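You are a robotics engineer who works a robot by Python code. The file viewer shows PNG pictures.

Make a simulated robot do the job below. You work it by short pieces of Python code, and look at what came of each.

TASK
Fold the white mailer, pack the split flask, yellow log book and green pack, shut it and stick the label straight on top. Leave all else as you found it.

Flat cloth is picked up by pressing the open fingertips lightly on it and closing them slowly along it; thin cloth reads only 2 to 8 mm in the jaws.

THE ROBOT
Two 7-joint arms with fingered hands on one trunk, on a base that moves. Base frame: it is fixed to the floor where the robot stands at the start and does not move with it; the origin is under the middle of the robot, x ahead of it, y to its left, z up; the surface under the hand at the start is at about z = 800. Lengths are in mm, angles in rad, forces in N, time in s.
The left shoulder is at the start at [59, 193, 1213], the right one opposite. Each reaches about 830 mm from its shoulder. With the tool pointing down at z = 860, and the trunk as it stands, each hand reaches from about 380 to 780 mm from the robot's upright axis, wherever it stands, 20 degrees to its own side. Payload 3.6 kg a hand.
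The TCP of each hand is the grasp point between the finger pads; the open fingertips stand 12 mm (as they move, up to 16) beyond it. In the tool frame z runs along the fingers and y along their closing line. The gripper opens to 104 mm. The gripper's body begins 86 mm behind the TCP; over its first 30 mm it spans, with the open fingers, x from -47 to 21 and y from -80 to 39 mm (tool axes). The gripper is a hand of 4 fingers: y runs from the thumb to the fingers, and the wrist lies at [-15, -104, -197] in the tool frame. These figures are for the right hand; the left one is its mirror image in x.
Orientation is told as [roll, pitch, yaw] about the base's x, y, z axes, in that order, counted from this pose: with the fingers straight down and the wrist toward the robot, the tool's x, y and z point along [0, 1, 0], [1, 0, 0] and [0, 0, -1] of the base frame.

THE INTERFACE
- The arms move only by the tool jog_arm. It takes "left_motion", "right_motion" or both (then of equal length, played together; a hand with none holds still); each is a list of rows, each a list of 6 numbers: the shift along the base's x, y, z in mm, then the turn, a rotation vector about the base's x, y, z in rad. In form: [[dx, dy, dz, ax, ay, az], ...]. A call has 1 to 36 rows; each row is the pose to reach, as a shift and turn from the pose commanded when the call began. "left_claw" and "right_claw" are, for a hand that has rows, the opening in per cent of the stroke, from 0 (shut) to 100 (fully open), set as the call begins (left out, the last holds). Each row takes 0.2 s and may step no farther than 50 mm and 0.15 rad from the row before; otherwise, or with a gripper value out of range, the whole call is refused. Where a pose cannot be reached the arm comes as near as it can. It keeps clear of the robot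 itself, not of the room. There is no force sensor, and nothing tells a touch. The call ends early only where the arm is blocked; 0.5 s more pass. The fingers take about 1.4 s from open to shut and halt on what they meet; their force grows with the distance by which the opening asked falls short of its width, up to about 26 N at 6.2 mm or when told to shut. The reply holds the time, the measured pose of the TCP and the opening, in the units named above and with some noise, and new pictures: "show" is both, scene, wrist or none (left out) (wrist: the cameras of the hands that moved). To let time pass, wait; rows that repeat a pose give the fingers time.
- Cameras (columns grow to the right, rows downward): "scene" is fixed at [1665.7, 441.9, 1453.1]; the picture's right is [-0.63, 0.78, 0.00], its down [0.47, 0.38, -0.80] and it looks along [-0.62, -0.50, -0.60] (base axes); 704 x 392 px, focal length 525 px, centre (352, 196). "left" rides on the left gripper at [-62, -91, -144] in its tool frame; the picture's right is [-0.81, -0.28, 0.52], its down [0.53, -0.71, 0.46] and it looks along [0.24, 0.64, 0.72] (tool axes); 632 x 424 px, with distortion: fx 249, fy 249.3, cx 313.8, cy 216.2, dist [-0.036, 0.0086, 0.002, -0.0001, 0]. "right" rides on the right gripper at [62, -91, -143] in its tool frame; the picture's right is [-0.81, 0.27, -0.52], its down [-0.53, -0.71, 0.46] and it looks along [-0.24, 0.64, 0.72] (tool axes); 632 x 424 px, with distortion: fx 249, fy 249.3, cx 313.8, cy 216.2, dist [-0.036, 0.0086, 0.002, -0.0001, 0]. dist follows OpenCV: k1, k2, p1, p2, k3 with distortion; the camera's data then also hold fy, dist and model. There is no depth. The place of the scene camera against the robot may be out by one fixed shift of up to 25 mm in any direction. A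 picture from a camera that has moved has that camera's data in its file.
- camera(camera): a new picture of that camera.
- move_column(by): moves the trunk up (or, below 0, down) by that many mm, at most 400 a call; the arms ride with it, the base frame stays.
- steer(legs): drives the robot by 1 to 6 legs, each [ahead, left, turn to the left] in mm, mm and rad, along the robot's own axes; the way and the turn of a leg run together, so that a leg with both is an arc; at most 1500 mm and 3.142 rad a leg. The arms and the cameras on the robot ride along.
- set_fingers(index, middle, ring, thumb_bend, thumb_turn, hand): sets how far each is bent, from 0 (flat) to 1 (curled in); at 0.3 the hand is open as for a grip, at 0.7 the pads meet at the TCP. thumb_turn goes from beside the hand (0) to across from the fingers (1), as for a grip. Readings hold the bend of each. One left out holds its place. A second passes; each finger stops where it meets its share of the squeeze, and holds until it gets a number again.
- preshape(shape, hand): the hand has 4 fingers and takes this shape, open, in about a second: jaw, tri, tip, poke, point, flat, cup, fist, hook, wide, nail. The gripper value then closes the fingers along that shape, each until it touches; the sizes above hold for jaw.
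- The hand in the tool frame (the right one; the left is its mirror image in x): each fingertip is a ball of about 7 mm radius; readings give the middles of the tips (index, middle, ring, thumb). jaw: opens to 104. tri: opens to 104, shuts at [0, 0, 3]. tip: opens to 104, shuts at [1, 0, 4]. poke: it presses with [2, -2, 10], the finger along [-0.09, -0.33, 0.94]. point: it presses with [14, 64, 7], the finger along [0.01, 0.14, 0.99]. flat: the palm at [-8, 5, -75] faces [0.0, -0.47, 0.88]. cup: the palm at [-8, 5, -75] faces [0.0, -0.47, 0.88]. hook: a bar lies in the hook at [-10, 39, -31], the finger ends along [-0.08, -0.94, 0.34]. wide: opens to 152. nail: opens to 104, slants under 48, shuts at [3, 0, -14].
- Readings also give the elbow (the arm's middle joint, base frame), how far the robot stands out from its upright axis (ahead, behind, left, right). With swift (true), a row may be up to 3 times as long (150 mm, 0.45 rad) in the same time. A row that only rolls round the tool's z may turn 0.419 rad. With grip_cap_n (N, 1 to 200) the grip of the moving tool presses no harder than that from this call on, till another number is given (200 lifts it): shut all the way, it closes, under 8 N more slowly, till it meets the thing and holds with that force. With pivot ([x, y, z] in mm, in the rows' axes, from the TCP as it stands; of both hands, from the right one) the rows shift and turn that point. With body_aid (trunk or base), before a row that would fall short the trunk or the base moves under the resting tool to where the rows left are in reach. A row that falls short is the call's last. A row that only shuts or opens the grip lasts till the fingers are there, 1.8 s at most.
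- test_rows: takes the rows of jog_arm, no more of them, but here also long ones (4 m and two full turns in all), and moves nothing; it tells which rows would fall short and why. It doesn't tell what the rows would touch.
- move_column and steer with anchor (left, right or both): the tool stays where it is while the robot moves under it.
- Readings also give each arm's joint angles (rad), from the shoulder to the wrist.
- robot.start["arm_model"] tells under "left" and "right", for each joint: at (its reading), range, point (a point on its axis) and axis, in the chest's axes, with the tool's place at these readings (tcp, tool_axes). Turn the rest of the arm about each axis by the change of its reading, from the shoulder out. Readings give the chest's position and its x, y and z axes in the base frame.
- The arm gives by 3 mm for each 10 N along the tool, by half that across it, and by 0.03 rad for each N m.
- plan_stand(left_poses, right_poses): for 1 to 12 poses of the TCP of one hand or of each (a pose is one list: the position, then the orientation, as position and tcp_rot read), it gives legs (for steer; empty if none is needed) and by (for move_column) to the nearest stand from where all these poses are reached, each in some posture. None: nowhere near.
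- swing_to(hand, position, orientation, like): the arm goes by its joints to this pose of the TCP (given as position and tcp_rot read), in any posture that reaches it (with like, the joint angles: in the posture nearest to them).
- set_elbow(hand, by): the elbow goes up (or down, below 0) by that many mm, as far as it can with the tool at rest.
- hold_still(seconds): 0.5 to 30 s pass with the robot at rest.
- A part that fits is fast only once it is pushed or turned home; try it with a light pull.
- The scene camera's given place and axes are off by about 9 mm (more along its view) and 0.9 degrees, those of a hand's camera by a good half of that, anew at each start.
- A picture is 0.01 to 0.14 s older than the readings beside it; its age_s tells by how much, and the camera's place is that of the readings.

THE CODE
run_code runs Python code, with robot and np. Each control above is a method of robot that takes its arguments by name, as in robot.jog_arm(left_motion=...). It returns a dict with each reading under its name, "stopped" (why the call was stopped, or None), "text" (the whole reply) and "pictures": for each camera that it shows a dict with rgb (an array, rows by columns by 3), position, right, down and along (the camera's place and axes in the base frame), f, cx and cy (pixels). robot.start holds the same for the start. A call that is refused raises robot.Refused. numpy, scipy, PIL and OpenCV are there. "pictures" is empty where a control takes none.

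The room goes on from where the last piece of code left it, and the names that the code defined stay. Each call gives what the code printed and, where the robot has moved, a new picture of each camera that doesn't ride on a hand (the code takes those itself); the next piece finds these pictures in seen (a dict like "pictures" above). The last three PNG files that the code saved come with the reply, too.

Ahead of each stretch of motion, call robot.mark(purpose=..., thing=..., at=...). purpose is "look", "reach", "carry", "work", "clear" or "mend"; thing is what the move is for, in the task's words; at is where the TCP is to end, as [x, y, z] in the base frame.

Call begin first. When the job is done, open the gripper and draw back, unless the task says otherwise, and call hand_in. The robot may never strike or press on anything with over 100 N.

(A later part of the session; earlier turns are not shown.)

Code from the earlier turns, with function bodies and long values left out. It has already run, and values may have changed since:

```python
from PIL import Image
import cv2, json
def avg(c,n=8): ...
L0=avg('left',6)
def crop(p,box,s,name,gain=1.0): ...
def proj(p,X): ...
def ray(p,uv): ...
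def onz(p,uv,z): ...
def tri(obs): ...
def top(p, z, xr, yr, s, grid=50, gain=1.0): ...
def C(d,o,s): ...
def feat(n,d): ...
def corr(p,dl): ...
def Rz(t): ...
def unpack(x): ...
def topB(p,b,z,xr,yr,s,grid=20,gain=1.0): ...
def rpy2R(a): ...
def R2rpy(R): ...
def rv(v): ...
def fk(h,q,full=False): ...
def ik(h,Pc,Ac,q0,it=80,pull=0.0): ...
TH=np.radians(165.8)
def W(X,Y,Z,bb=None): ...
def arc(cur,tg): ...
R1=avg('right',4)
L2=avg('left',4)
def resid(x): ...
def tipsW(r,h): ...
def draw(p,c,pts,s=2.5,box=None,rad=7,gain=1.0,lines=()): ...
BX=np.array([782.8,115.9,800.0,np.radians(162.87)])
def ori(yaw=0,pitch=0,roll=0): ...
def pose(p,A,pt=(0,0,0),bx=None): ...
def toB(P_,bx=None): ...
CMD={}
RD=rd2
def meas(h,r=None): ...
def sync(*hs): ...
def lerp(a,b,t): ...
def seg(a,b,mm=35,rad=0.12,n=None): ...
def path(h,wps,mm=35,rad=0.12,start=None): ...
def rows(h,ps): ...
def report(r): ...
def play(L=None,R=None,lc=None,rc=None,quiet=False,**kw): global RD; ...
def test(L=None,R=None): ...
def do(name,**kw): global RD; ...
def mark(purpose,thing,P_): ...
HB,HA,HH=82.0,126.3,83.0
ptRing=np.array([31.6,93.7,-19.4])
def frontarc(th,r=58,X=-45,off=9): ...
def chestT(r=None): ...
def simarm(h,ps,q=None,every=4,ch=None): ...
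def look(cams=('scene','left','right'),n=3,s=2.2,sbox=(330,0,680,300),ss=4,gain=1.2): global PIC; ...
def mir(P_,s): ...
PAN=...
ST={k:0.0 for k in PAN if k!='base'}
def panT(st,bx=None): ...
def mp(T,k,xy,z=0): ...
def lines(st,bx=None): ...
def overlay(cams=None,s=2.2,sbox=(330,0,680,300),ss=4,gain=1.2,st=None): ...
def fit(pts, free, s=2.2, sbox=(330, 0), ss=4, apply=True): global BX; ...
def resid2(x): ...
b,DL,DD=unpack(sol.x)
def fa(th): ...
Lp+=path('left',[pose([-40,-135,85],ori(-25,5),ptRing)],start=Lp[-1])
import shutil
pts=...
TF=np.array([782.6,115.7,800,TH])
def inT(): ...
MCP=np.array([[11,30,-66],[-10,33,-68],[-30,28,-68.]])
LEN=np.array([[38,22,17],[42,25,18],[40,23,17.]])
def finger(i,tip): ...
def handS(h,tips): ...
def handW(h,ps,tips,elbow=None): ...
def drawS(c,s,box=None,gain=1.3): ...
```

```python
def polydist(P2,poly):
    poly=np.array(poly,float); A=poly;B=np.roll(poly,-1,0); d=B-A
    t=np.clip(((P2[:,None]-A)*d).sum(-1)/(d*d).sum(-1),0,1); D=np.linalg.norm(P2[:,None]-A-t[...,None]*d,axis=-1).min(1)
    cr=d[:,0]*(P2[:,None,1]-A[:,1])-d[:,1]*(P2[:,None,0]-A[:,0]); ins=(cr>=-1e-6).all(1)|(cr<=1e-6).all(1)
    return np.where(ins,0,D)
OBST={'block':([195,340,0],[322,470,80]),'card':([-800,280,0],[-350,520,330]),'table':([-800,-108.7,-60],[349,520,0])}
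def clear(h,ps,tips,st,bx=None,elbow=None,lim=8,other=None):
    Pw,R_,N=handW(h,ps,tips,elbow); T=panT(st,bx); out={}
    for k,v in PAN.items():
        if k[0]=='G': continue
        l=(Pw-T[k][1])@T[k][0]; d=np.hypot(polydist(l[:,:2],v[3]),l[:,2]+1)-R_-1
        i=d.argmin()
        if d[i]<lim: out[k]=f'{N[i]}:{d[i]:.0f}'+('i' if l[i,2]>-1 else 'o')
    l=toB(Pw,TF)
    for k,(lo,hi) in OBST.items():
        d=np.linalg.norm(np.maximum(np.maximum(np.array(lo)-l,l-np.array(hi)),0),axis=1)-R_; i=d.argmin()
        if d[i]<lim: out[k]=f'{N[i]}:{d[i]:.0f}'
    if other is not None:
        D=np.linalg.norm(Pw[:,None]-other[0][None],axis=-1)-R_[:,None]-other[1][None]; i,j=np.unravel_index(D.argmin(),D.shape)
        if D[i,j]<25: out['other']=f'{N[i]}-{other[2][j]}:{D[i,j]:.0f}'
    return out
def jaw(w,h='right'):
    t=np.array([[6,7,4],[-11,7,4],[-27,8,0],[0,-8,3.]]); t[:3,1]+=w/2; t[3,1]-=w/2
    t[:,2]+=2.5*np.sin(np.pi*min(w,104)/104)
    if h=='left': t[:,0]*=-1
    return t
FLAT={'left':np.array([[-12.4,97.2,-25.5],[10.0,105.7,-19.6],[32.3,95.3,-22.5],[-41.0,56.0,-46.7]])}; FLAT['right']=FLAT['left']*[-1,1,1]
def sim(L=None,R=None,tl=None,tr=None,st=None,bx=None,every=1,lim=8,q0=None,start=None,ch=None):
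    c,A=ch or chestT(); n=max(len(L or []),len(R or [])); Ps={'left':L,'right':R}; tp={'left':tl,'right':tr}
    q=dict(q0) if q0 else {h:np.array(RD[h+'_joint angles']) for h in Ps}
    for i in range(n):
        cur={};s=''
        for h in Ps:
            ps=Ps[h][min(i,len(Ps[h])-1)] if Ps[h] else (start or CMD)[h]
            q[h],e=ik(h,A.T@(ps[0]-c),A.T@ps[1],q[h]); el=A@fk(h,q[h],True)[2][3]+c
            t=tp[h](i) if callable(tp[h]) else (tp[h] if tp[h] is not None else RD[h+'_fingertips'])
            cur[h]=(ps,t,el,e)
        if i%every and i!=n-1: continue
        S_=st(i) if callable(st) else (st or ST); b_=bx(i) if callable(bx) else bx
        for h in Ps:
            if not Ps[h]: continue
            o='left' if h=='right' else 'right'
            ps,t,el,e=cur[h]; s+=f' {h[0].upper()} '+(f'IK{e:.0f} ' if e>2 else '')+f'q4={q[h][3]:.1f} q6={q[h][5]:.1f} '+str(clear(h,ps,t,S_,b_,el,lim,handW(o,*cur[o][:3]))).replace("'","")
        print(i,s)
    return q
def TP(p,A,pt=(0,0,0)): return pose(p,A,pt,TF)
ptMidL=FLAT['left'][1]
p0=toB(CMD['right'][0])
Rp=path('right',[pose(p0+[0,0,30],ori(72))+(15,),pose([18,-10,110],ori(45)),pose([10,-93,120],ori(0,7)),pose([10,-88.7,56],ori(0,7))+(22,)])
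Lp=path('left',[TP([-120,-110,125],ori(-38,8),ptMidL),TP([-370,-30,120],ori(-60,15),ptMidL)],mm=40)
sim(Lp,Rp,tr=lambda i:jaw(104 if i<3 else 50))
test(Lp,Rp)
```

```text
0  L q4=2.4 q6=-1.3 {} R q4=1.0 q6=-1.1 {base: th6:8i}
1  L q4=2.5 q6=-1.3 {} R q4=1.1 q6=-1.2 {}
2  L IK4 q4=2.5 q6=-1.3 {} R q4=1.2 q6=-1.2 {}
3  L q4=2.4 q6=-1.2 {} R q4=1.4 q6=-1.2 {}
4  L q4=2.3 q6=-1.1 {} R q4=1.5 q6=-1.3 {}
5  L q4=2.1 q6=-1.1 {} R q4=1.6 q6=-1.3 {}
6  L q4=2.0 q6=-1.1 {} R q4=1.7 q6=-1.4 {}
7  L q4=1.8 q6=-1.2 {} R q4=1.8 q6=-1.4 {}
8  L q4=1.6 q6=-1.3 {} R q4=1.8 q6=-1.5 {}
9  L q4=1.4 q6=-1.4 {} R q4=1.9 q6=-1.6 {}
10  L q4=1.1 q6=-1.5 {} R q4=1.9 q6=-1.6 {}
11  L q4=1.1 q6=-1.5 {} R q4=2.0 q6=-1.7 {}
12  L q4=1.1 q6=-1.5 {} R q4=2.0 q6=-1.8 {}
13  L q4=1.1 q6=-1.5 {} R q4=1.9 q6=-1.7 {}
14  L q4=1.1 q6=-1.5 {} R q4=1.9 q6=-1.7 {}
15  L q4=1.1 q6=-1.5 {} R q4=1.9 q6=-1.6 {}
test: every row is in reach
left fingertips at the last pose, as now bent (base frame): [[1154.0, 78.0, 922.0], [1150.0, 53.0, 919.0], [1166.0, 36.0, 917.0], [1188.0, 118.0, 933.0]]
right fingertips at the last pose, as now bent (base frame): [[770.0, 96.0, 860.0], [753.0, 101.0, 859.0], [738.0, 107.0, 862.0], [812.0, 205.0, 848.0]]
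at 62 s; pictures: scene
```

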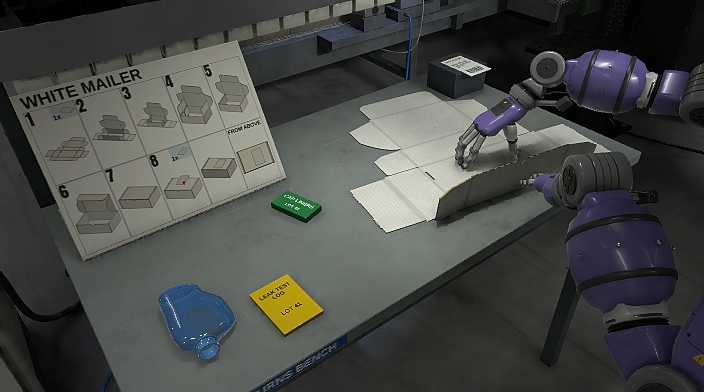

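```python
def frameT(x,y,yaw): return np.r_[TF[:3]+Rz(TF[3])@np.array([x,y,0.]),TF[3]+np.radians(yaw)]
BXt=frameT(25,-25,18)
def backpt(th,r,X,off=9.5):
    t=np.radians(th); return np.array([X,HB+r*np.cos(t)+off*np.sin(t),1.2+r*np.sin(t)-off*np.cos(t)])
KT=[20,45,70,90,120,152]
def backori(th):
    return ori(np.interp(th,KT,[-95,-100,-107,-112,-112,-108]),30-np.interp(th,KT,[8,8,12,18,32,48]),np.interp(th,KT,[0,-20,-40,-45,-40,-25]))
def backpose(th,bx,r=58,X=-88):
    A=backori(th); t=np.radians(th); n=np.array([0,np.sin(t),-np.cos(t)])
    Pw,R_,N=handW('left',(np.zeros(3),A),FLAT['left']); Pw=Pw-A@ptMidL
    p=backpt(th,r,X,0); sel=[i for i,nm in enumerate(N) if nm[:3] in('idx','mid','rin') and Pw[i,0]+X>-125]
    off=max(R_[i]+1-Pw[i]@n for i in sel)
    return pose(p+n*off,A,ptMidL,bx)
ths=[20,30,45,60,75,90,105,120,135,145,152]
Ls=[backpose(t,BXt) for t in ths]
hold=pose([15,-50,9],ori(78),bx=BXt)
def stb(i):
    s=dict(ST); s['B']=ths[i]; s['L']=-max(0,ths[i]-95) if ths[i]>95 else -8; s['EBl']=s['EBr']=-max(0,ths[i]-125); return s
sim(Ls,[hold],tr=jaw(100),st=stb,bx=BXt,lim=4)
for t,p in zip(ths,Ls): print(t,toB(FLAT['left']@p[1].T+p[0],BXt).round(0).tolist())
test(path('left',[Ls[0]],mm=100,rad=0.3)+Ls,path('right',[hold],mm=100,rad=0.3))
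```

```text
0  L IK22 q4=0.1 q6=-1.3 {B: idx3:-0o, EBl: palm:-12i, table: ring6:-8} R q4=1.5 q6=-1.4 {base: th6:-7i, table: th6:-5}
1  L IK44 q4=0.1 q6=-1.4 {B: idx4:0o, EBl: th3:-10o, table: ring6:-4} R q4=1.5 q6=-1.4 {base: th6:-7i, table: th6:-5}
2  L IK73 q4=0.1 q6=-1.6 {B: idx6:0o, EBl: th4:-9o} R q4=1.5 q6=-1.4 {base: th6:-7i, table: th6:-5}
3  L IK98 q4=0.1 q6=-1.8 {B: idx6:0o, EBl: th5:-8i} R q4=1.5 q6=-1.4 {base: th6:-7i, table: th6:-5}
4  L IK112 q4=0.1 q6=-1.9 {B: idx6:0o, Wl: th6:-1o} R q4=1.5 q6=-1.4 {base: th6:-7i, table: th6:-5}
5  L IK100 q4=0.1 q6=-2.0 {B: idx6:0o, L: idx6:3o} R q4=1.5 q6=-1.4 {base: th6:-7i, table: th6:-5}
6  L IK73 q4=0.1 q6=-1.9 {B: idx6:0o, L: idx6:2o} R q4=1.5 q6=-1.4 {base: th6:-7i, table: th6:-5}
7  L IK48 q4=0.1 q6=-1.9 {B: idx6:2o, L: idx6:2o} R q4=1.5 q6=-1.4 {base: th6:-7i, table: th6:-5}
8  L IK7 q4=0.1 q6=-1.8 {B: mid6:2o, L: idx6:3o} R q4=1.5 q6=-1.4 {base: th6:-7i, table: th6:-5}
9  L IK14 q4=0.1 q6=-1.8 {B: mid6:2o, L: idx6:3o, Wl: th6:0o} R q4=1.5 q6=-1.4 {base: th6:-7i, table: th6:-5}
10  L IK26 q4=0.1 q6=-1.8 {B: mid6:2o, L: idx6:3o, Wl: th6:-3o} R q4=1.5 q6=-1.4 {base: th6:-7i, L: palm:4i, table: th6:-5}
20 [[-100.0, 122.0, 4.0], [-88.0, 143.0, 2.0], [-97.0, 167.0, 1.0], [-148.0, 98.0, 8.0]]
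30 [[-102.0, 124.0, 15.0], [-88.0, 144.0, 10.0], [-95.0, 168.0, 5.0], [-152.0, 105.0, 22.0]]
45 [[-104.0, 125.0, 32.0], [-88.0, 142.0, 23.0], [-92.0, 165.0, 15.0], [-156.0, 115.0, 45.0]]
60 [[-105.0, 121.0, 52.0], [-88.0, 133.0, 39.0], [-89.0, 154.0, 26.0], [-157.0, 121.0, 69.0]]
75 [[-105.0, 109.0, 68.0], [-88.0, 117.0, 52.0], [-88.0, 136.0, 37.0], [-154.0, 117.0, 90.0]]
90 [[-104.0, 91.0, 77.0], [-88.0, 97.0, 59.0], [-88.0, 116.0, 44.0], [-150.0, 103.0, 103.0]]
105 [[-102.0, 70.0, 79.0], [-88.0, 78.0, 60.0], [-90.0, 98.0, 46.0], [-146.0, 80.0, 110.0]]
120 [[-100.0, 51.0, 75.0], [-88.0, 60.0, 56.0], [-91.0, 82.0, 44.0], [-140.0, 58.0, 111.0]]
135 [[-99.0, 34.0, 67.0], [-88.0, 47.0, 48.0], [-92.0, 70.0, 40.0], [-136.0, 35.0, 106.0]]
145 [[-98.0, 25.0, 59.0], [-88.0, 39.0, 41.0], [-93.0, 63.0, 36.0], [-133.0, 21.0, 100.0]]
152 [[-97.0, 19.0, 53.0], [-88.0, 35.0, 36.0], [-93.0, 59.0, 33.0], [-130.0, 12.0, 95.0]]
test: left hand would fall short: row 3, 4, 5, 6, 7, 8, 9, 10, 11, 12 (row 3: the arm is stretched; short by 17.0 mm and 0.052 rad; another posture of the arm reaches the last pose; with body_aid the robot looks for a place from which the rows are in reach)
left fingertips at the last pose, as now bent (base frame): [[865.0, 133.0, 851.0], [855.0, 116.0, 835.0], [864.0, 95.0, 830.0], [895.0, 143.0, 894.0]]
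right fingertips at the last pose, as now bent (base frame): [[803.0, 193.0, 806.0], [803.0, 176.0, 805.0], [802.0, 159.0, 808.0], [687.0, 203.0, 808.0]]
at 64 s; pictures: scene
```

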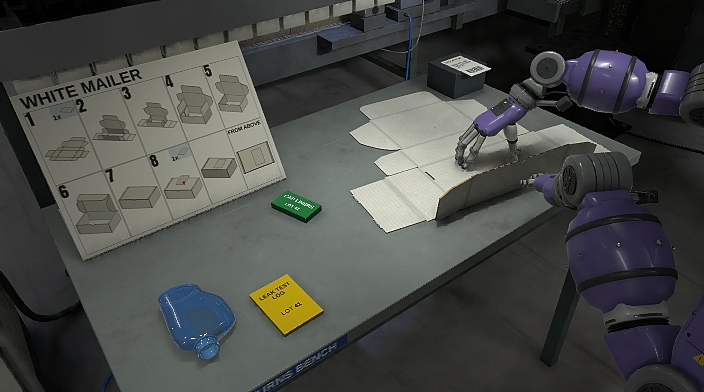

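```python
def backori(th):
    return ori(np.interp(th,KT,[-92,-94,-98,-102,-106,-104]),30-np.interp(th,KT,[10,10,14,20,34,48]),np.interp(th,KT,[0,-15,-30,-38,-38,-25]))
c0,A0=chestT()
for (x,y,yw,dz) in ((40,-20,30,0),(40,-20,30,-100),(50,-25,35,0)):
    BXt=frameT(x,y,yw); print('---',x,y,yw,dz)
    Ls=[backpose(t,BXt) for t in ths]; hold=pose([15,-48,15],ori(76),bx=BXt)
    sim(Ls,[hold],tr=jaw(100),st=stb,bx=BXt,lim=3,ch=(c0+[0,0,dz],A0),every=2)
    if dz==0: test(path('left',[Ls[0]],mm=100,rad=0.3)+Ls,path('right',[hold],mm=100,rad=0.3))
```

```text
--- 40 -20 30 0
0  L q4=1.1 q6=-1.0 {B: idx3:-1o, EBl: palm:-13o, table: ring5:-8} R q4=1.3 q6=-1.5 {base: th6:-1i, table: th6:1}
2  L q4=0.7 q6=-1.3 {B: idx6:0o, EBl: th3:-10i} R q4=1.3 q6=-1.5 {base: th6:-1i, table: th6:1}
4  L IK9 q4=0.3 q6=-1.7 {B: idx6:0o, EBl: th5:0i, Wl: th5:2i} R q4=1.3 q6=-1.5 {base: th6:-1i, table: th6:1}
6  L q4=0.6 q6=-1.8 {B: idx6:0o, L: idx6:1o, Wl: th6:2o} R q4=1.3 q6=-1.5 {base: th6:-1i, table: th6:1}
8  L q4=1.1 q6=-1.8 {B: mid6:2o, L: idx6:2o, Wl: th6:-1o} R q4=1.3 q6=-1.5 {base: th6:-1i, table: th6:1}
10  L q4=1.3 q6=-1.8 {B: mid6:2o, L: th6:1o, Wl: th6:-6o} R q4=1.3 q6=-1.5 {base: th6:-1i, L: palm:1i, table: th6:1}
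test: left hand would fall short: row 8, 9 (row 8: the arm is stretched; short by 17.0 mm and 0.122 rad; another posture of the arm reaches the last pose; with body_aid the robot looks for a place from which the rows are in reach)
left fingertips at the last pose, as now bent (base frame): [[848.0, 153.0, 851.0], [844.0, 134.0, 835.0], [858.0, 116.0, 830.0], [875.0, 171.0, 894.0]]
right fingertips at the last pose, as now bent (base frame): [[778.0, 195.0, 812.0], [780.0, 178.0, 811.0], [782.0, 161.0, 814.0], [661.0, 185.0, 814.0]]
--- 40 -20 30 -100
0  L q4=1.4 q6=-1.2 {B: idx3:-1o, EBl: palm:-13o, table: ring5:-8} R q4=1.5 q6=-1.7 {base: th6:-1i, table: th6:1}
2  L q4=1.1 q6=-1.4 {B: idx6:0o, EBl: th3:-10i} R q4=1.5 q6=-1.7 {base: th6:-1i, table: th6:1}
4  L q4=0.8 q6=-1.8 {B: idx6:0o, EBl: th5:0i, Wl: th5:2i} R q4=1.5 q6=-1.7 {base: th6:-1i, table: th6:1}
6  L q4=0.9 q6=-1.9 {B: idx6:0o, L: idx6:1o, Wl: th6:2o} R q4=1.5 q6=-1.7 {base: th6:-1i, table: th6:1}
8  L q4=1.3 q6=-1.9 {B: mid6:2o, L: idx6:2o, Wl: th6:-1o} R q4=1.5 q6=-1.7 {base: th6:-1i, table: th6:1}
10  L q4=1.5 q6=-1.9 {B: mid6:2o, L: th6:1o, Wl: th6:-6o} R q4=1.5 q6=-1.7 {base: th6:-1i, L: palm:1i, table: th6:1}
--- 50 -25 35 0
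0  L q4=1.3 q6=-0.9 {B: idx3:-1o, EBl: palm:-13o, table: ring5:-8} R q4=1.3 q6=-1.6 {base: th6:-1i, table: th6:1}
2  L q4=1.1 q6=-1.2 {B: idx6:0o, EBl: th3:-10i} R q4=1.3 q6=-1.6 {base: th6:-1i, table: th6:1}
4  L q4=0.8 q6=-1.6 {B: idx6:0o, EBl: th5:0i, Wl: th5:2i} R q4=1.3 q6=-1.6 {base: th6:-1i, table: th6:1}
6  L q4=1.0 q6=-1.7 {B: idx6:0o, L: idx6:1o, Wl: th6:2o} R q4=1.3 q6=-1.6 {base: th6:-1i, table: th6:1}
8  L q4=1.3 q6=-1.6 {B: mid6:2o, L: idx6:2o, Wl: th6:-1o} R q4=1.3 q6=-1.6 {base: th6:-1i, table: th6:1}
10  L q4=1.5 q6=-1.6 {B: mid6:2o, L: th6:1o, Wl: th6:-6o} R q4=1.3 q6=-1.6 {base: th6:-1i, L: palm:1i, table: th6:1}
test: every row is in reach
left fingertips at the last pose, as now bent (base frame): [[839.0, 169.0, 851.0], [836.0, 150.0, 835.0], [851.0, 132.0, 830.0], [864.0, 189.0, 894.0]]
right fingertips at the last pose, as now bent (base frame): [[765.0, 204.0, 812.0], [769.0, 188.0, 811.0], [772.0, 171.0, 814.0], [650.0, 185.0, 814.0]]
at 67 s; pictures: scene
```

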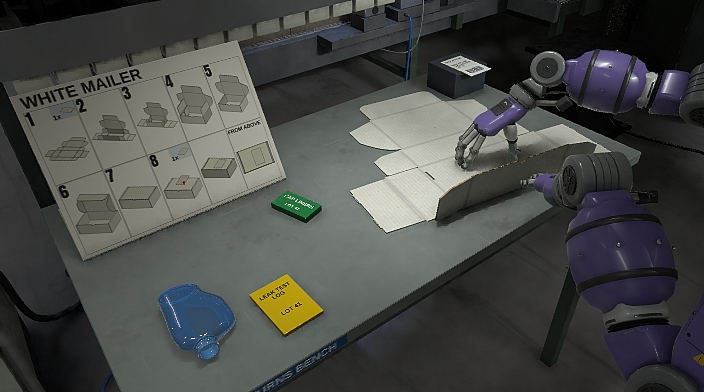

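```python
p0=toB(CMD['right'][0])
Rp1=path('right',[pose(p0+[0,0,30],ori(72))+(15,)])
Rp2=path('right',[pose([18,-10,110],ori(45)),pose([10,-93,118],ori(0,7)),pose([10,-88.7,56],ori(0,7))+(22,)],start=Rp1[-1])
Lp=path('left',[TP([-130,-105,125],ori(-38,8),ptMidL),TP([-345,-95,110],ori(-52,15),ptMidL)],mm=35)
mark('reach','white mailer',Rp2[-1])
ok=play(L=Lp[:3],R=Rp1+Rp2[:1],quiet=True)
ok=ok and play(L=Lp[3:],R=Rp2[1:],rc=45)
look(); overlay()
```

```text
left tcp [-381.5 -286.3   62.3] err [-0.1 -0.7 -1.4] [-2. -2.  2.] w 95.7 bend [0.01, 0.0, 0.01, 0.32, 0.0] elbow [-350. -638.  219.]
   tips [[-313.9, -229.8, 112.1], [-325.3, -207.0, 109.9], [-347.9, -200.5, 106.3], [-322.5, -282.0, 122.5]] q [ 0.09  0.85  0.49  1.62  1.75 -1.32 -1.25]
right tcp [  9.9 -89.8  55.5] err [-0.1 -1.1 -0.5] [-2.  1.  1.] w 46.2 bend [0.52, 0.52, 0.52, 0.52, 1.0] elbow [ 276. -333.  144.]
   tips [[4.0, -60.4, 55.3], [21.1, -59.5, 55.1], [35.9, -59.7, 59.2], [10.2, -121.2, 48.3]] q [ 0.9   0.19 -0.88  1.86 -0.17 -1.62  1.02]
t 71.2 stopped None chest [  76. -546.  421.] {"left joints allow a turn about the tool's z of": [2.269, -2.443], "right joints allow a turn about the tool's z of": [1.047, -4.189]}
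at 71 s; pictures: scene, scene.png, left.png, right.png
```

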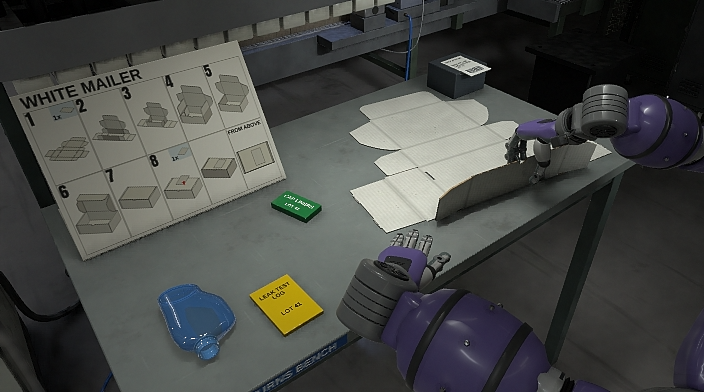

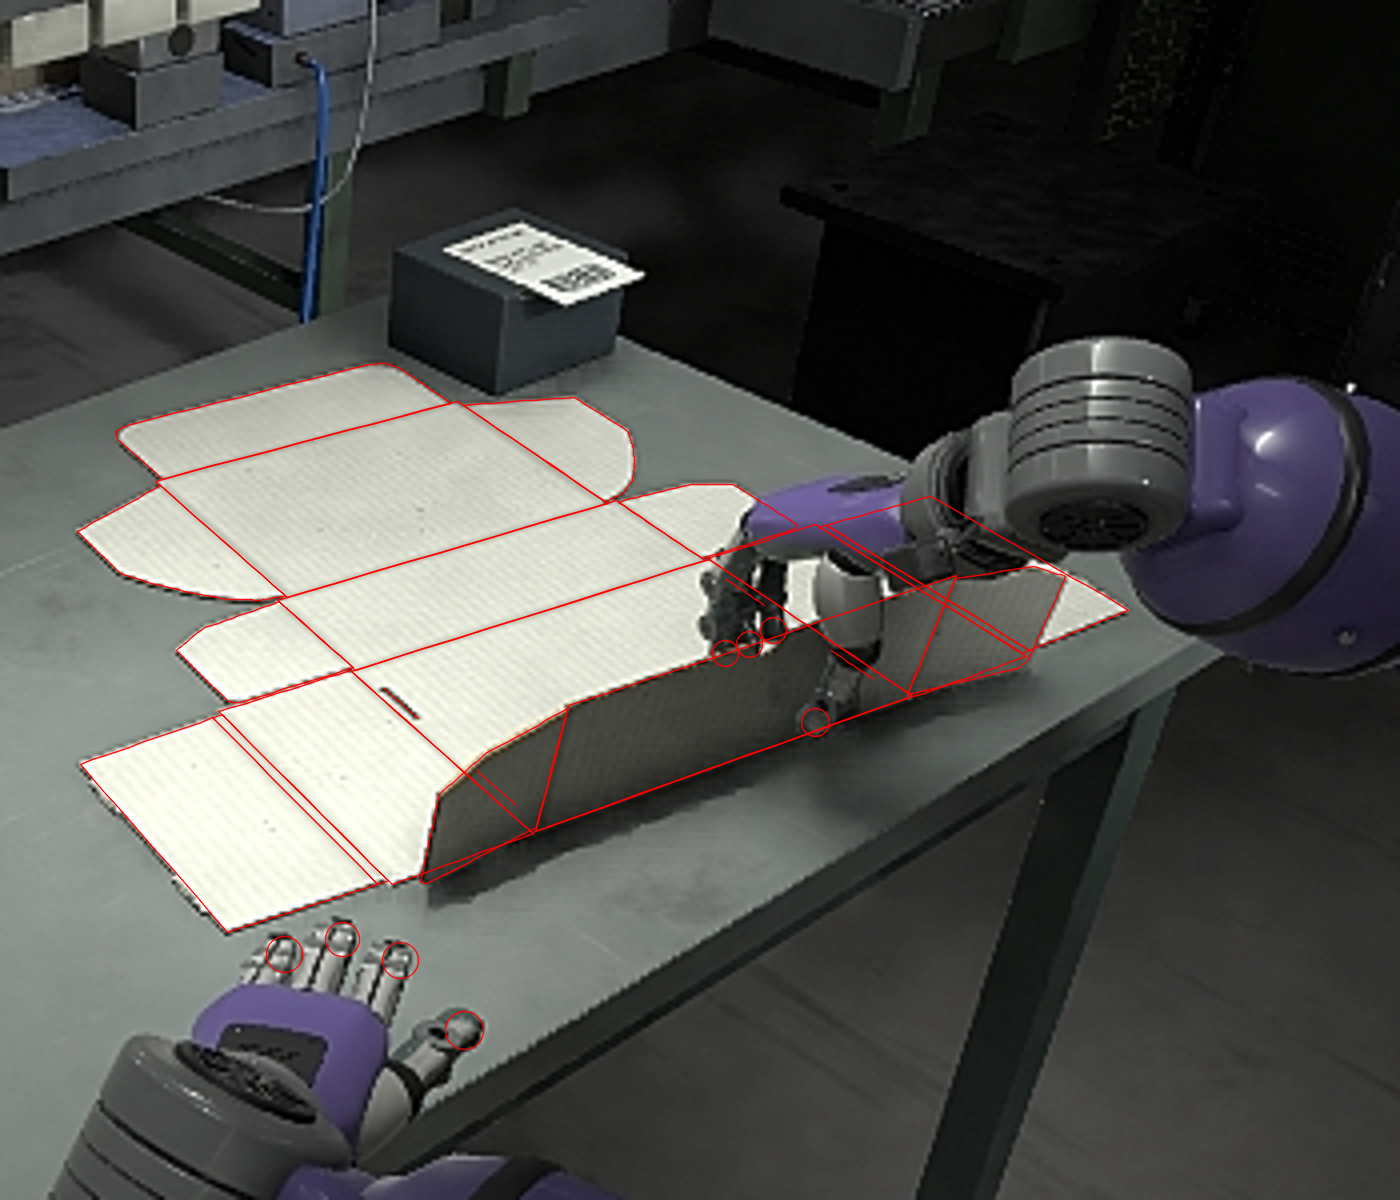

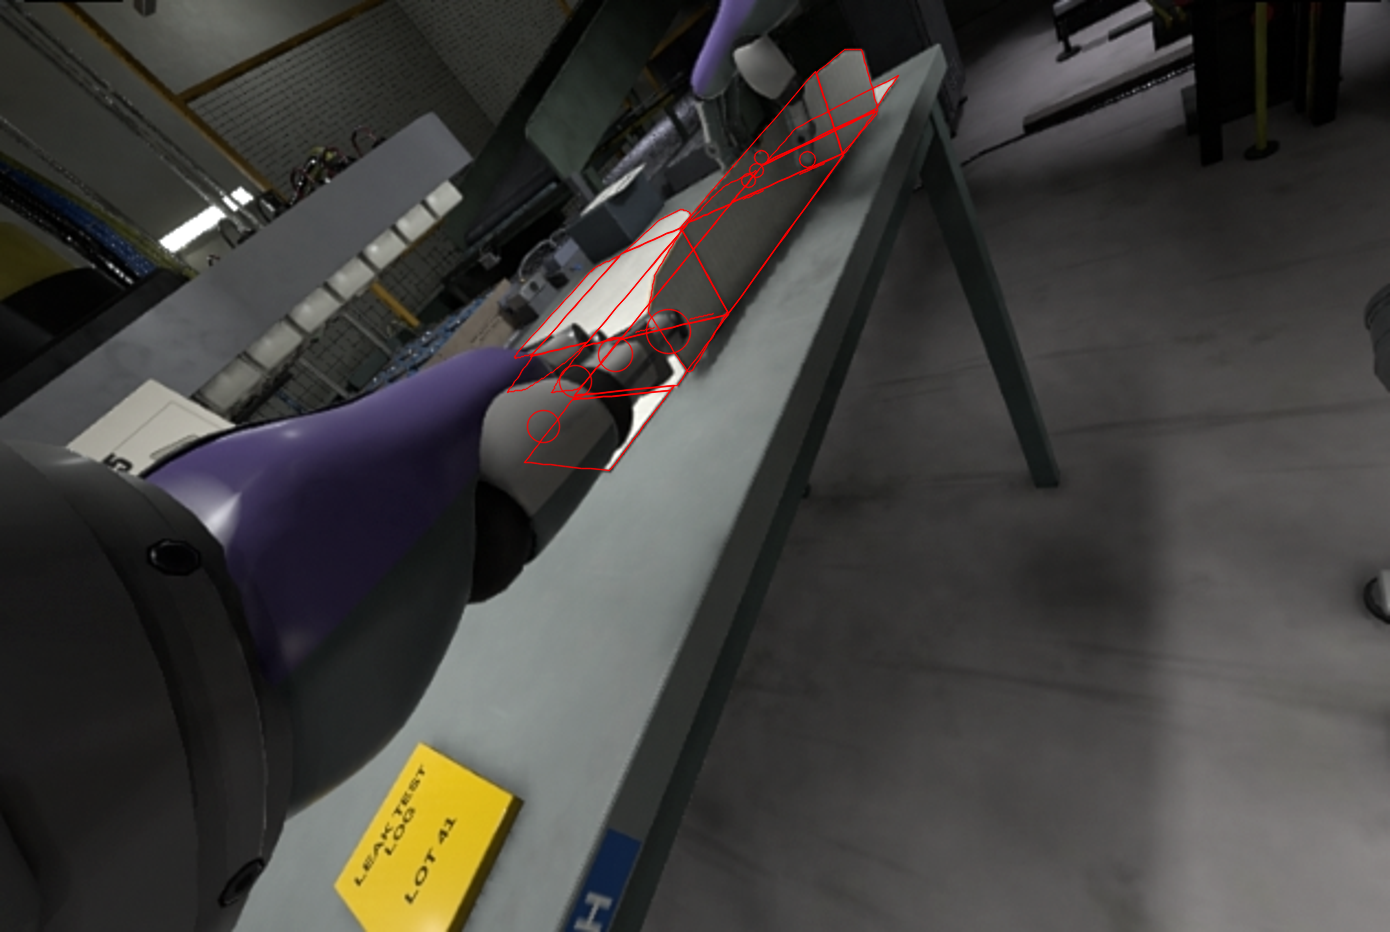

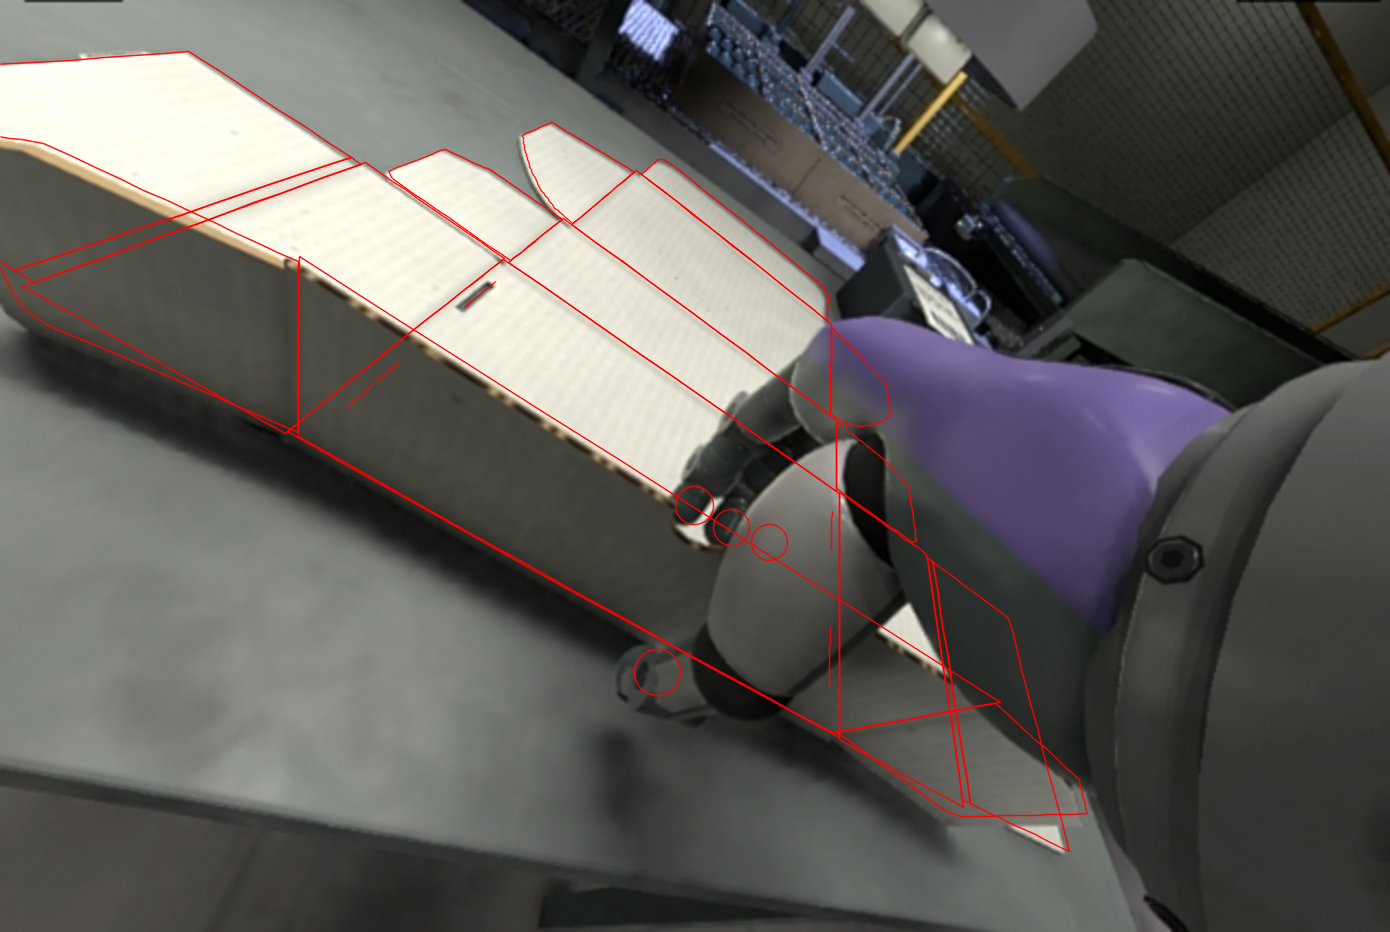

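```python
mark('reach','white mailer',CMD['right'])
play(R=[CMD['right']],rc=0)
s0=np.r_[toB(BX[:3],TF)[:2],np.degrees(BX[3]-TF[3])]; s1=np.array([50,-25,35.])
Rp=[]
for t in np.linspace(0,1,13)[1:]:
    ty=min(1,t*1.6); s=s0+(s1-s0)*[t,ty,t]
    Rp.append(pose([10,-88.7,56+min(6,t*30)],ori(0,7),bx=frameT(*s)))
BXt=frameT(*s1)
Rp+=path('right',[pose([10,-55,185],ori(0,-10),bx=BXt)],mm=22,start=Rp[-1])
test(R=Rp)
mark('carry','white mailer',Rp[-1])
play(R=Rp)
BX=BXt.copy(); ST.update(tx=-28,dz=75,B=12,L=10,T=6,F=90)
look(); overlay()
```

```text
left tcp [-381.7 -286.3   62.2] err [-0.2 -0.7 -1.5] [-2. -2.  2.] w 95.7 bend [0.01, 0.0, 0.01, 0.32, 0.0] elbow [-350. -638.  219.]
   tips [[-314.1, -229.7, 112.0], [-325.4, -206.9, 109.8], [-348.0, -200.5, 106.2], [-322.6, -281.9, 122.4]] q [ 0.09  0.85  0.49  1.62  1.75 -1.32 -1.25]
right tcp [  9.9 -89.6  56.4] err [-0.1 -0.9  0.4] [-1.  1.  1.] w 0.1 bend [0.71, 0.71, 0.71, 0.68, 1.0] elbow [ 276. -333.  144.]
   tips [[3.3, -85.6, 52.7], [21.2, -85.0, 55.1], [38.4, -85.4, 55.5], [9.9, -98.1, 52.7]] q [ 0.9   0.19 -0.88  1.86 -0.17 -1.62  1.02]
t 73.3 stopped None chest [  76. -546.  421.] {"right joints allow a turn about the tool's z of": [1.047, -4.189]}
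test: every row is in reach
right fingertips at the last pose, as now bent (base frame): [[718.0, 200.0, 981.0], [702.0, 193.0, 982.0], [686.0, 187.0, 983.0], [708.0, 209.0, 984.0]]
left tcp [-381.8 -286.3   62.1] err [-0.3 -0.7 -1.6] [-3. -1.  2.] w 95.7 bend [0.01, 0.0, 0.01, 0.32, 0.0] elbow [-351. -637.  220.]
   tips [[-314.1, -229.7, 111.8], [-325.5, -206.9, 109.5], [-348.0, -200.5, 106.0], [-322.6, -281.9, 122.2]] q [ 0.09  0.85  0.49  1.62  1.75 -1.32 -1.25]
right tcp [  98.7 -103.7  185.9] err [-0.9 -0.7  0.9] [1. 1. 3.] w 0.1 bend [0.7, 0.71, 0.72, 0.68, 1.0] elbow [ 395. -249.  271.]
   tips [[92.1, -106.6, 181.8], [104.0, -94.9, 181.9], [117.7, -84.4, 184.7], [103.4, -110.1, 184.6]] q [ 1.34  0.64 -0.8   2.02  1.01 -1.64  0.41]
t 77.4 stopped None chest [  76. -546.  421.] {"right joints allow a turn about the tool's z of": [2.793, -3.142]}
at 77 s; pictures: scene, scene.png, left.png, right.png
```

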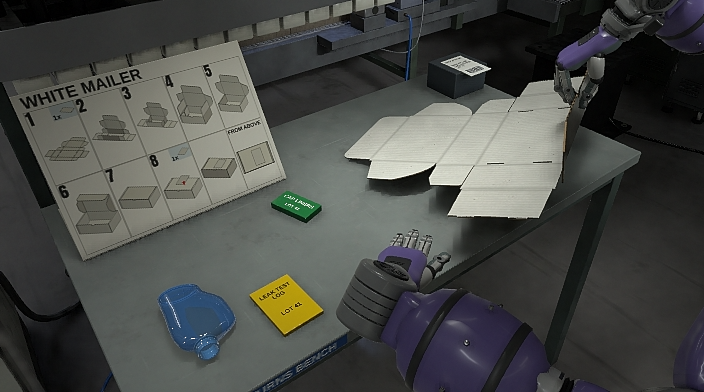

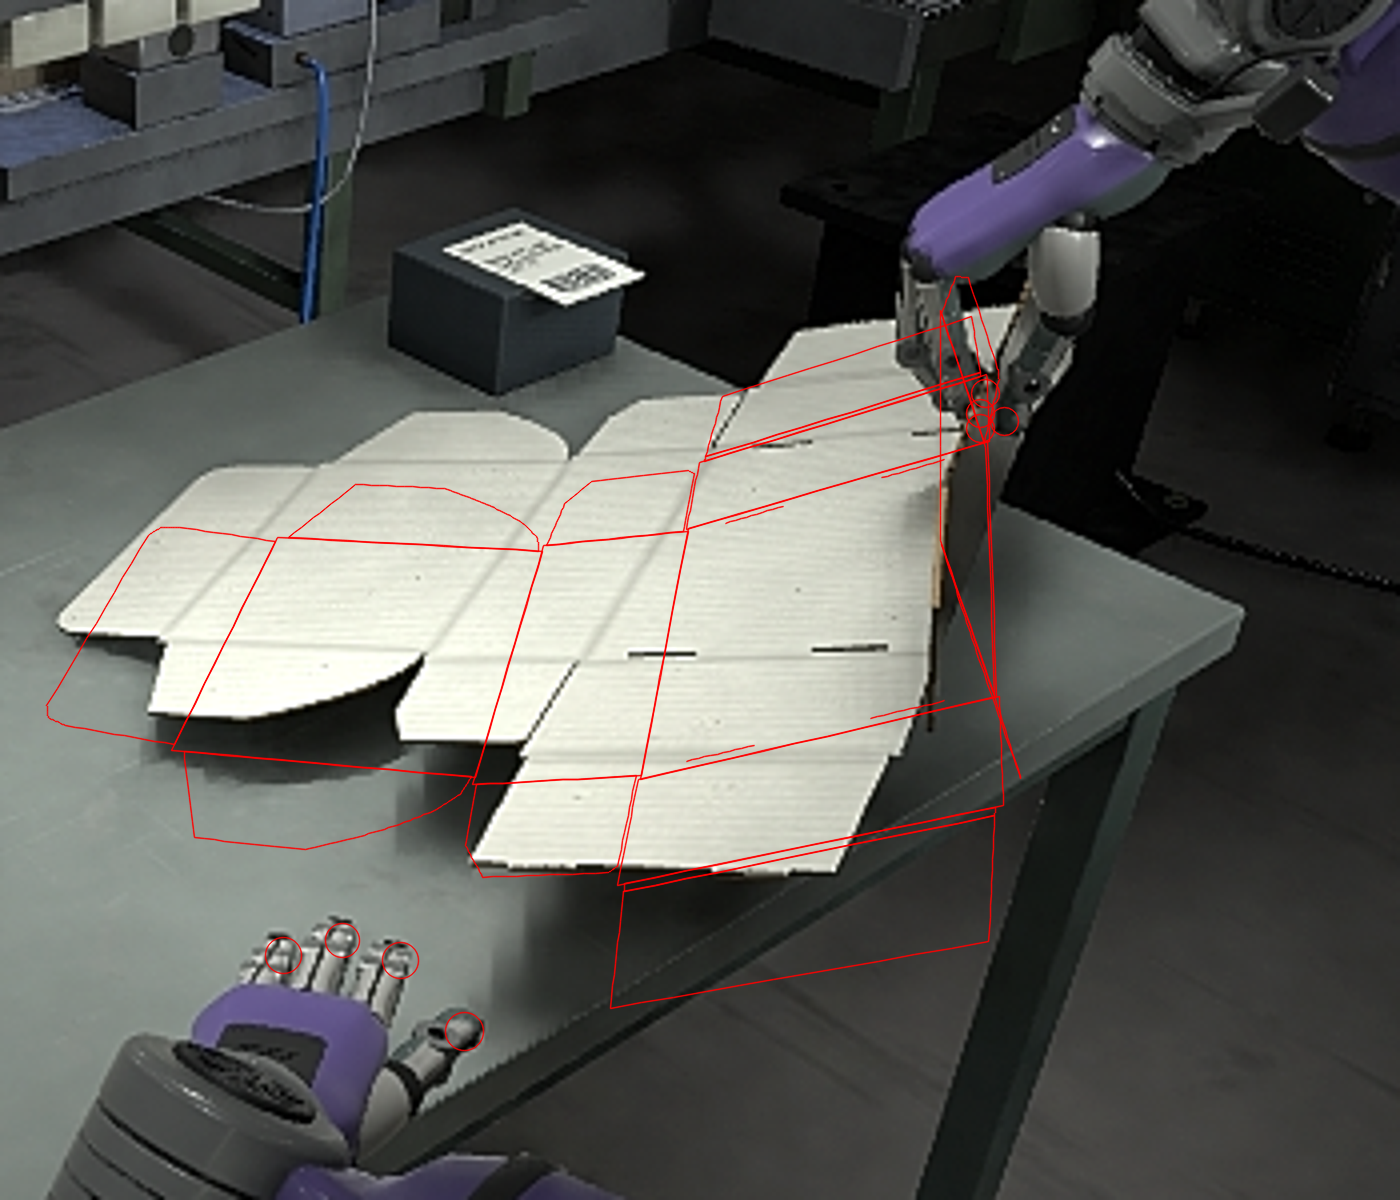

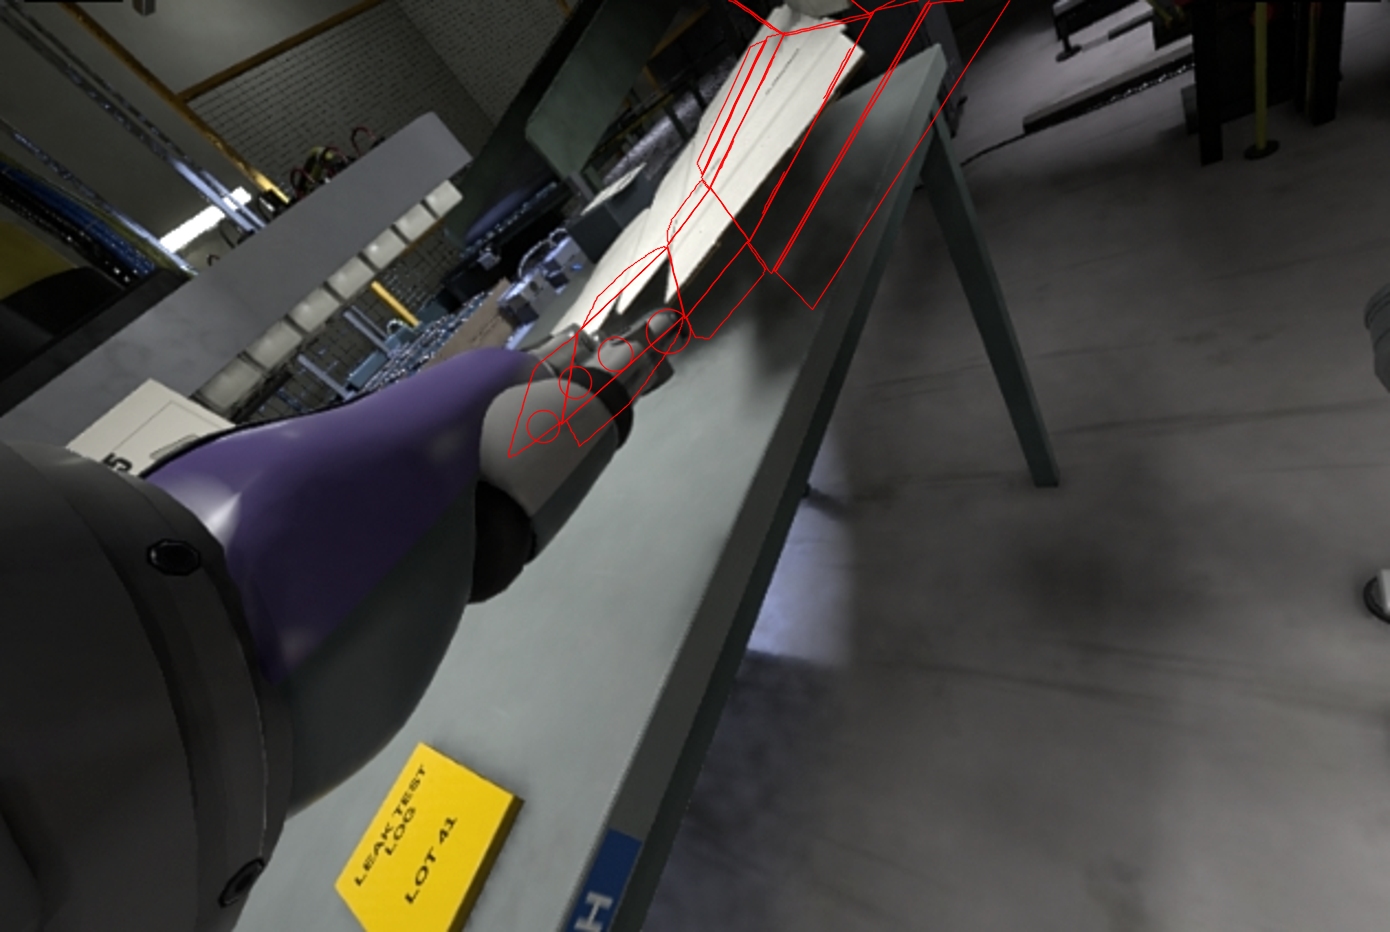

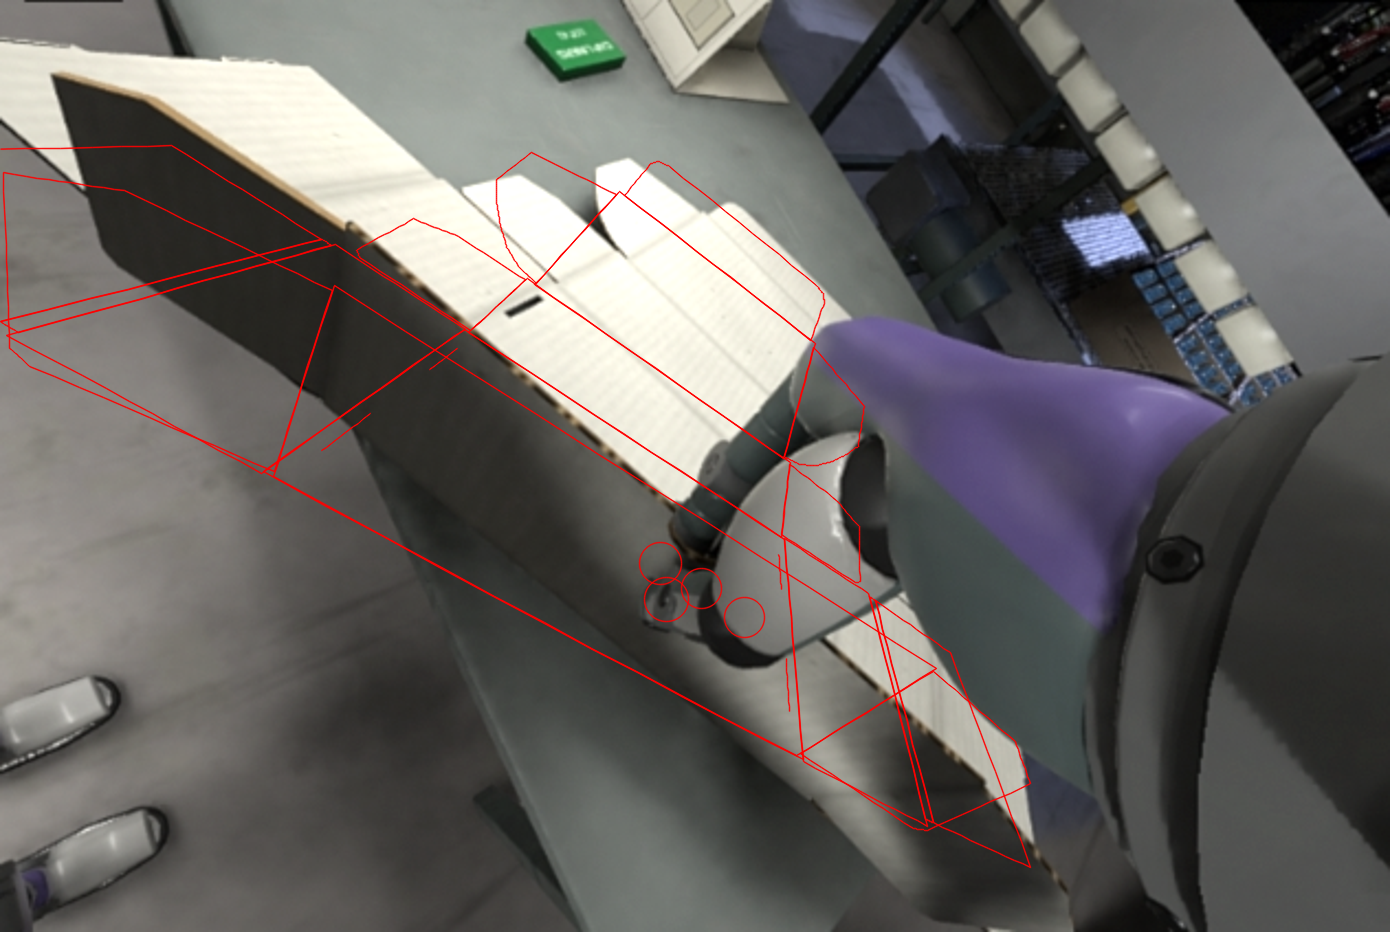

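```python
ST.update(tx=-16,dz=100,B=2,L=2,T=1,F=85); BX[3]-=0.2
pts=[('scene','Il',(-297.5,-75.8),(836,871)),('scene','Il',(-297.5,75.8),(469,861)),('scene','Ir',(297.5,75.8),(796,330)),
('scene','Wl',(-189.1,291.9),(149,712)),('scene','Wl',(-189.1,235.4),(245,716)),('scene','Wr',(189.1,291.9),(413,412)),('scene','base',(-119.7,59.8),(629,654)),('scene','base',(-119.7,26.8),(697,654)),
('scene','base',(-119.7,-26.8),(812,650)),('scene','base',(-119.7,-59.8),(888,647)),('scene','base',(119.7,59.8),(753,445)),('scene','base',(119.7,26.8),(812,442)),('scene','EBl',(-200.8,146.8),(401,739)),('scene','L',(-116.5,325),(161,641)),('scene','T',(-107,397),(58,624)),('scene','T',(107,397),(212,468)),('scene','Ol',(-210,-83),(902,755)),
('right','Il',(-297.5,75.8),(311,67)),('right','base',(-119.7,59.8),(541,298)),('right','base',(-119.7,26.8),(506,315)),('right','EBl',(-200.8,146.8),(520,176)),('right','Wl',(-189.1,291.9),(629,159)),('right','EFl',(-200.8,-146.8),(54,72)),('right','EFl',(-175.1,-159.5),(153,96)),('right','F',(-123.2,-164.8),(353,222)),('left','Il',(-297.5,-75.8),(864,52)),('left','Il',(-297.5,75.8),(667,300))]
fit(pts,['x','y','yaw','dz','tx','ty','F','B','L','T','Ol','Or','EFl']); overlay(); inT()
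T=panT(ST)
for k,xy in (('base',(-126,-82)),('base',(126,-82)),('base',(-126,82)),('EBl',(-200,147)),('EBl',(-200,89)),('B',(-123,165)),('Wl',(-189,235)),('T',(-107,397)),('T',(107,397)),('Il',(-297,76))): print(k,xy,toB(mp(T,k,xy)).round(0))
report(RD)
```

```text
{'x': 10.6, 'y': 13.4, 'yaw': 1.2, 'dz': 104.6, 'tx': -18.7, 'ty': -0.3, 'F': 81.3, 'B': 2.7, 'L': 2.0, 'T': 1.3, 'Ol': 0.1, 'Or': -0.3, 'EFl': -8.7} res [0.3 0.5 0.7 0.4 0.8 0.6 0.5 0.1 0.  0.4 0.3 0.4 0.3 0.8 0.9 1.3 0.8 0.5 0.6 1.1 0.6 0.4 0.3 0.8 0.2 0.7 2.4]
box in table frame [54.4 -8.5  0. ] 24.7
base (-126, -82) [-126.  -78.  133.]
base (126, -82) [126. -78. 134.]
base (-126, 82) [-126.   78.   80.]
EBl (-200, 147) [-200.  140.   62.]
EBl (-200, 89) [-200.   84.   78.]
B (-123, 165) [-123.  157.   57.]
Wl (-189, 235) [-189.  225.   40.]
T (-107, 397) [-107.  383.    3.]
T (107, 397) [107. 383.   4.]
Il (-297, 76) [-297.   72.   82.]
left tcp [-491.8   56.2   62.1] err [-0.7 -0.4 -1.6] [-3.  1.  2.] w 95.7 bend [0.01, 0.0, 0.01, 0.32, 0.0] elbow [-665. -250.  220.]
   tips [[-403.9, 64.5, 111.8], [-400.4, 89.7, 109.5], [-415.4, 107.8, 106.0], [-440.5, 26.3, 122.2]] q [ 0.09  0.85  0.49  1.62  1.75 -1.32 -1.25]
right tcp [  7.6 -65.5 185.9] err [-1.1 -0.   0.9] [2. 0. 3.] w 0.1 bend [0.7, 0.71, 0.72, 0.68, 1.0] elbow [ 169. -353.  271.]
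   tips [[0.5, -64.2, 181.8], [17.0, -61.3, 181.9], [34.2, -60.4, 184.7], [7.8, -73.5, 184.6]] q [ 1.34  0.64 -0.8   2.02  1.01 -1.64  0.41]
t 77.4 stopped None chest [-262. -417.  421.] {"right joints allow a turn about the tool's z of": [2.793, -3.142]}
at 77 s; pictures: scene.png, left.png, right.png
```

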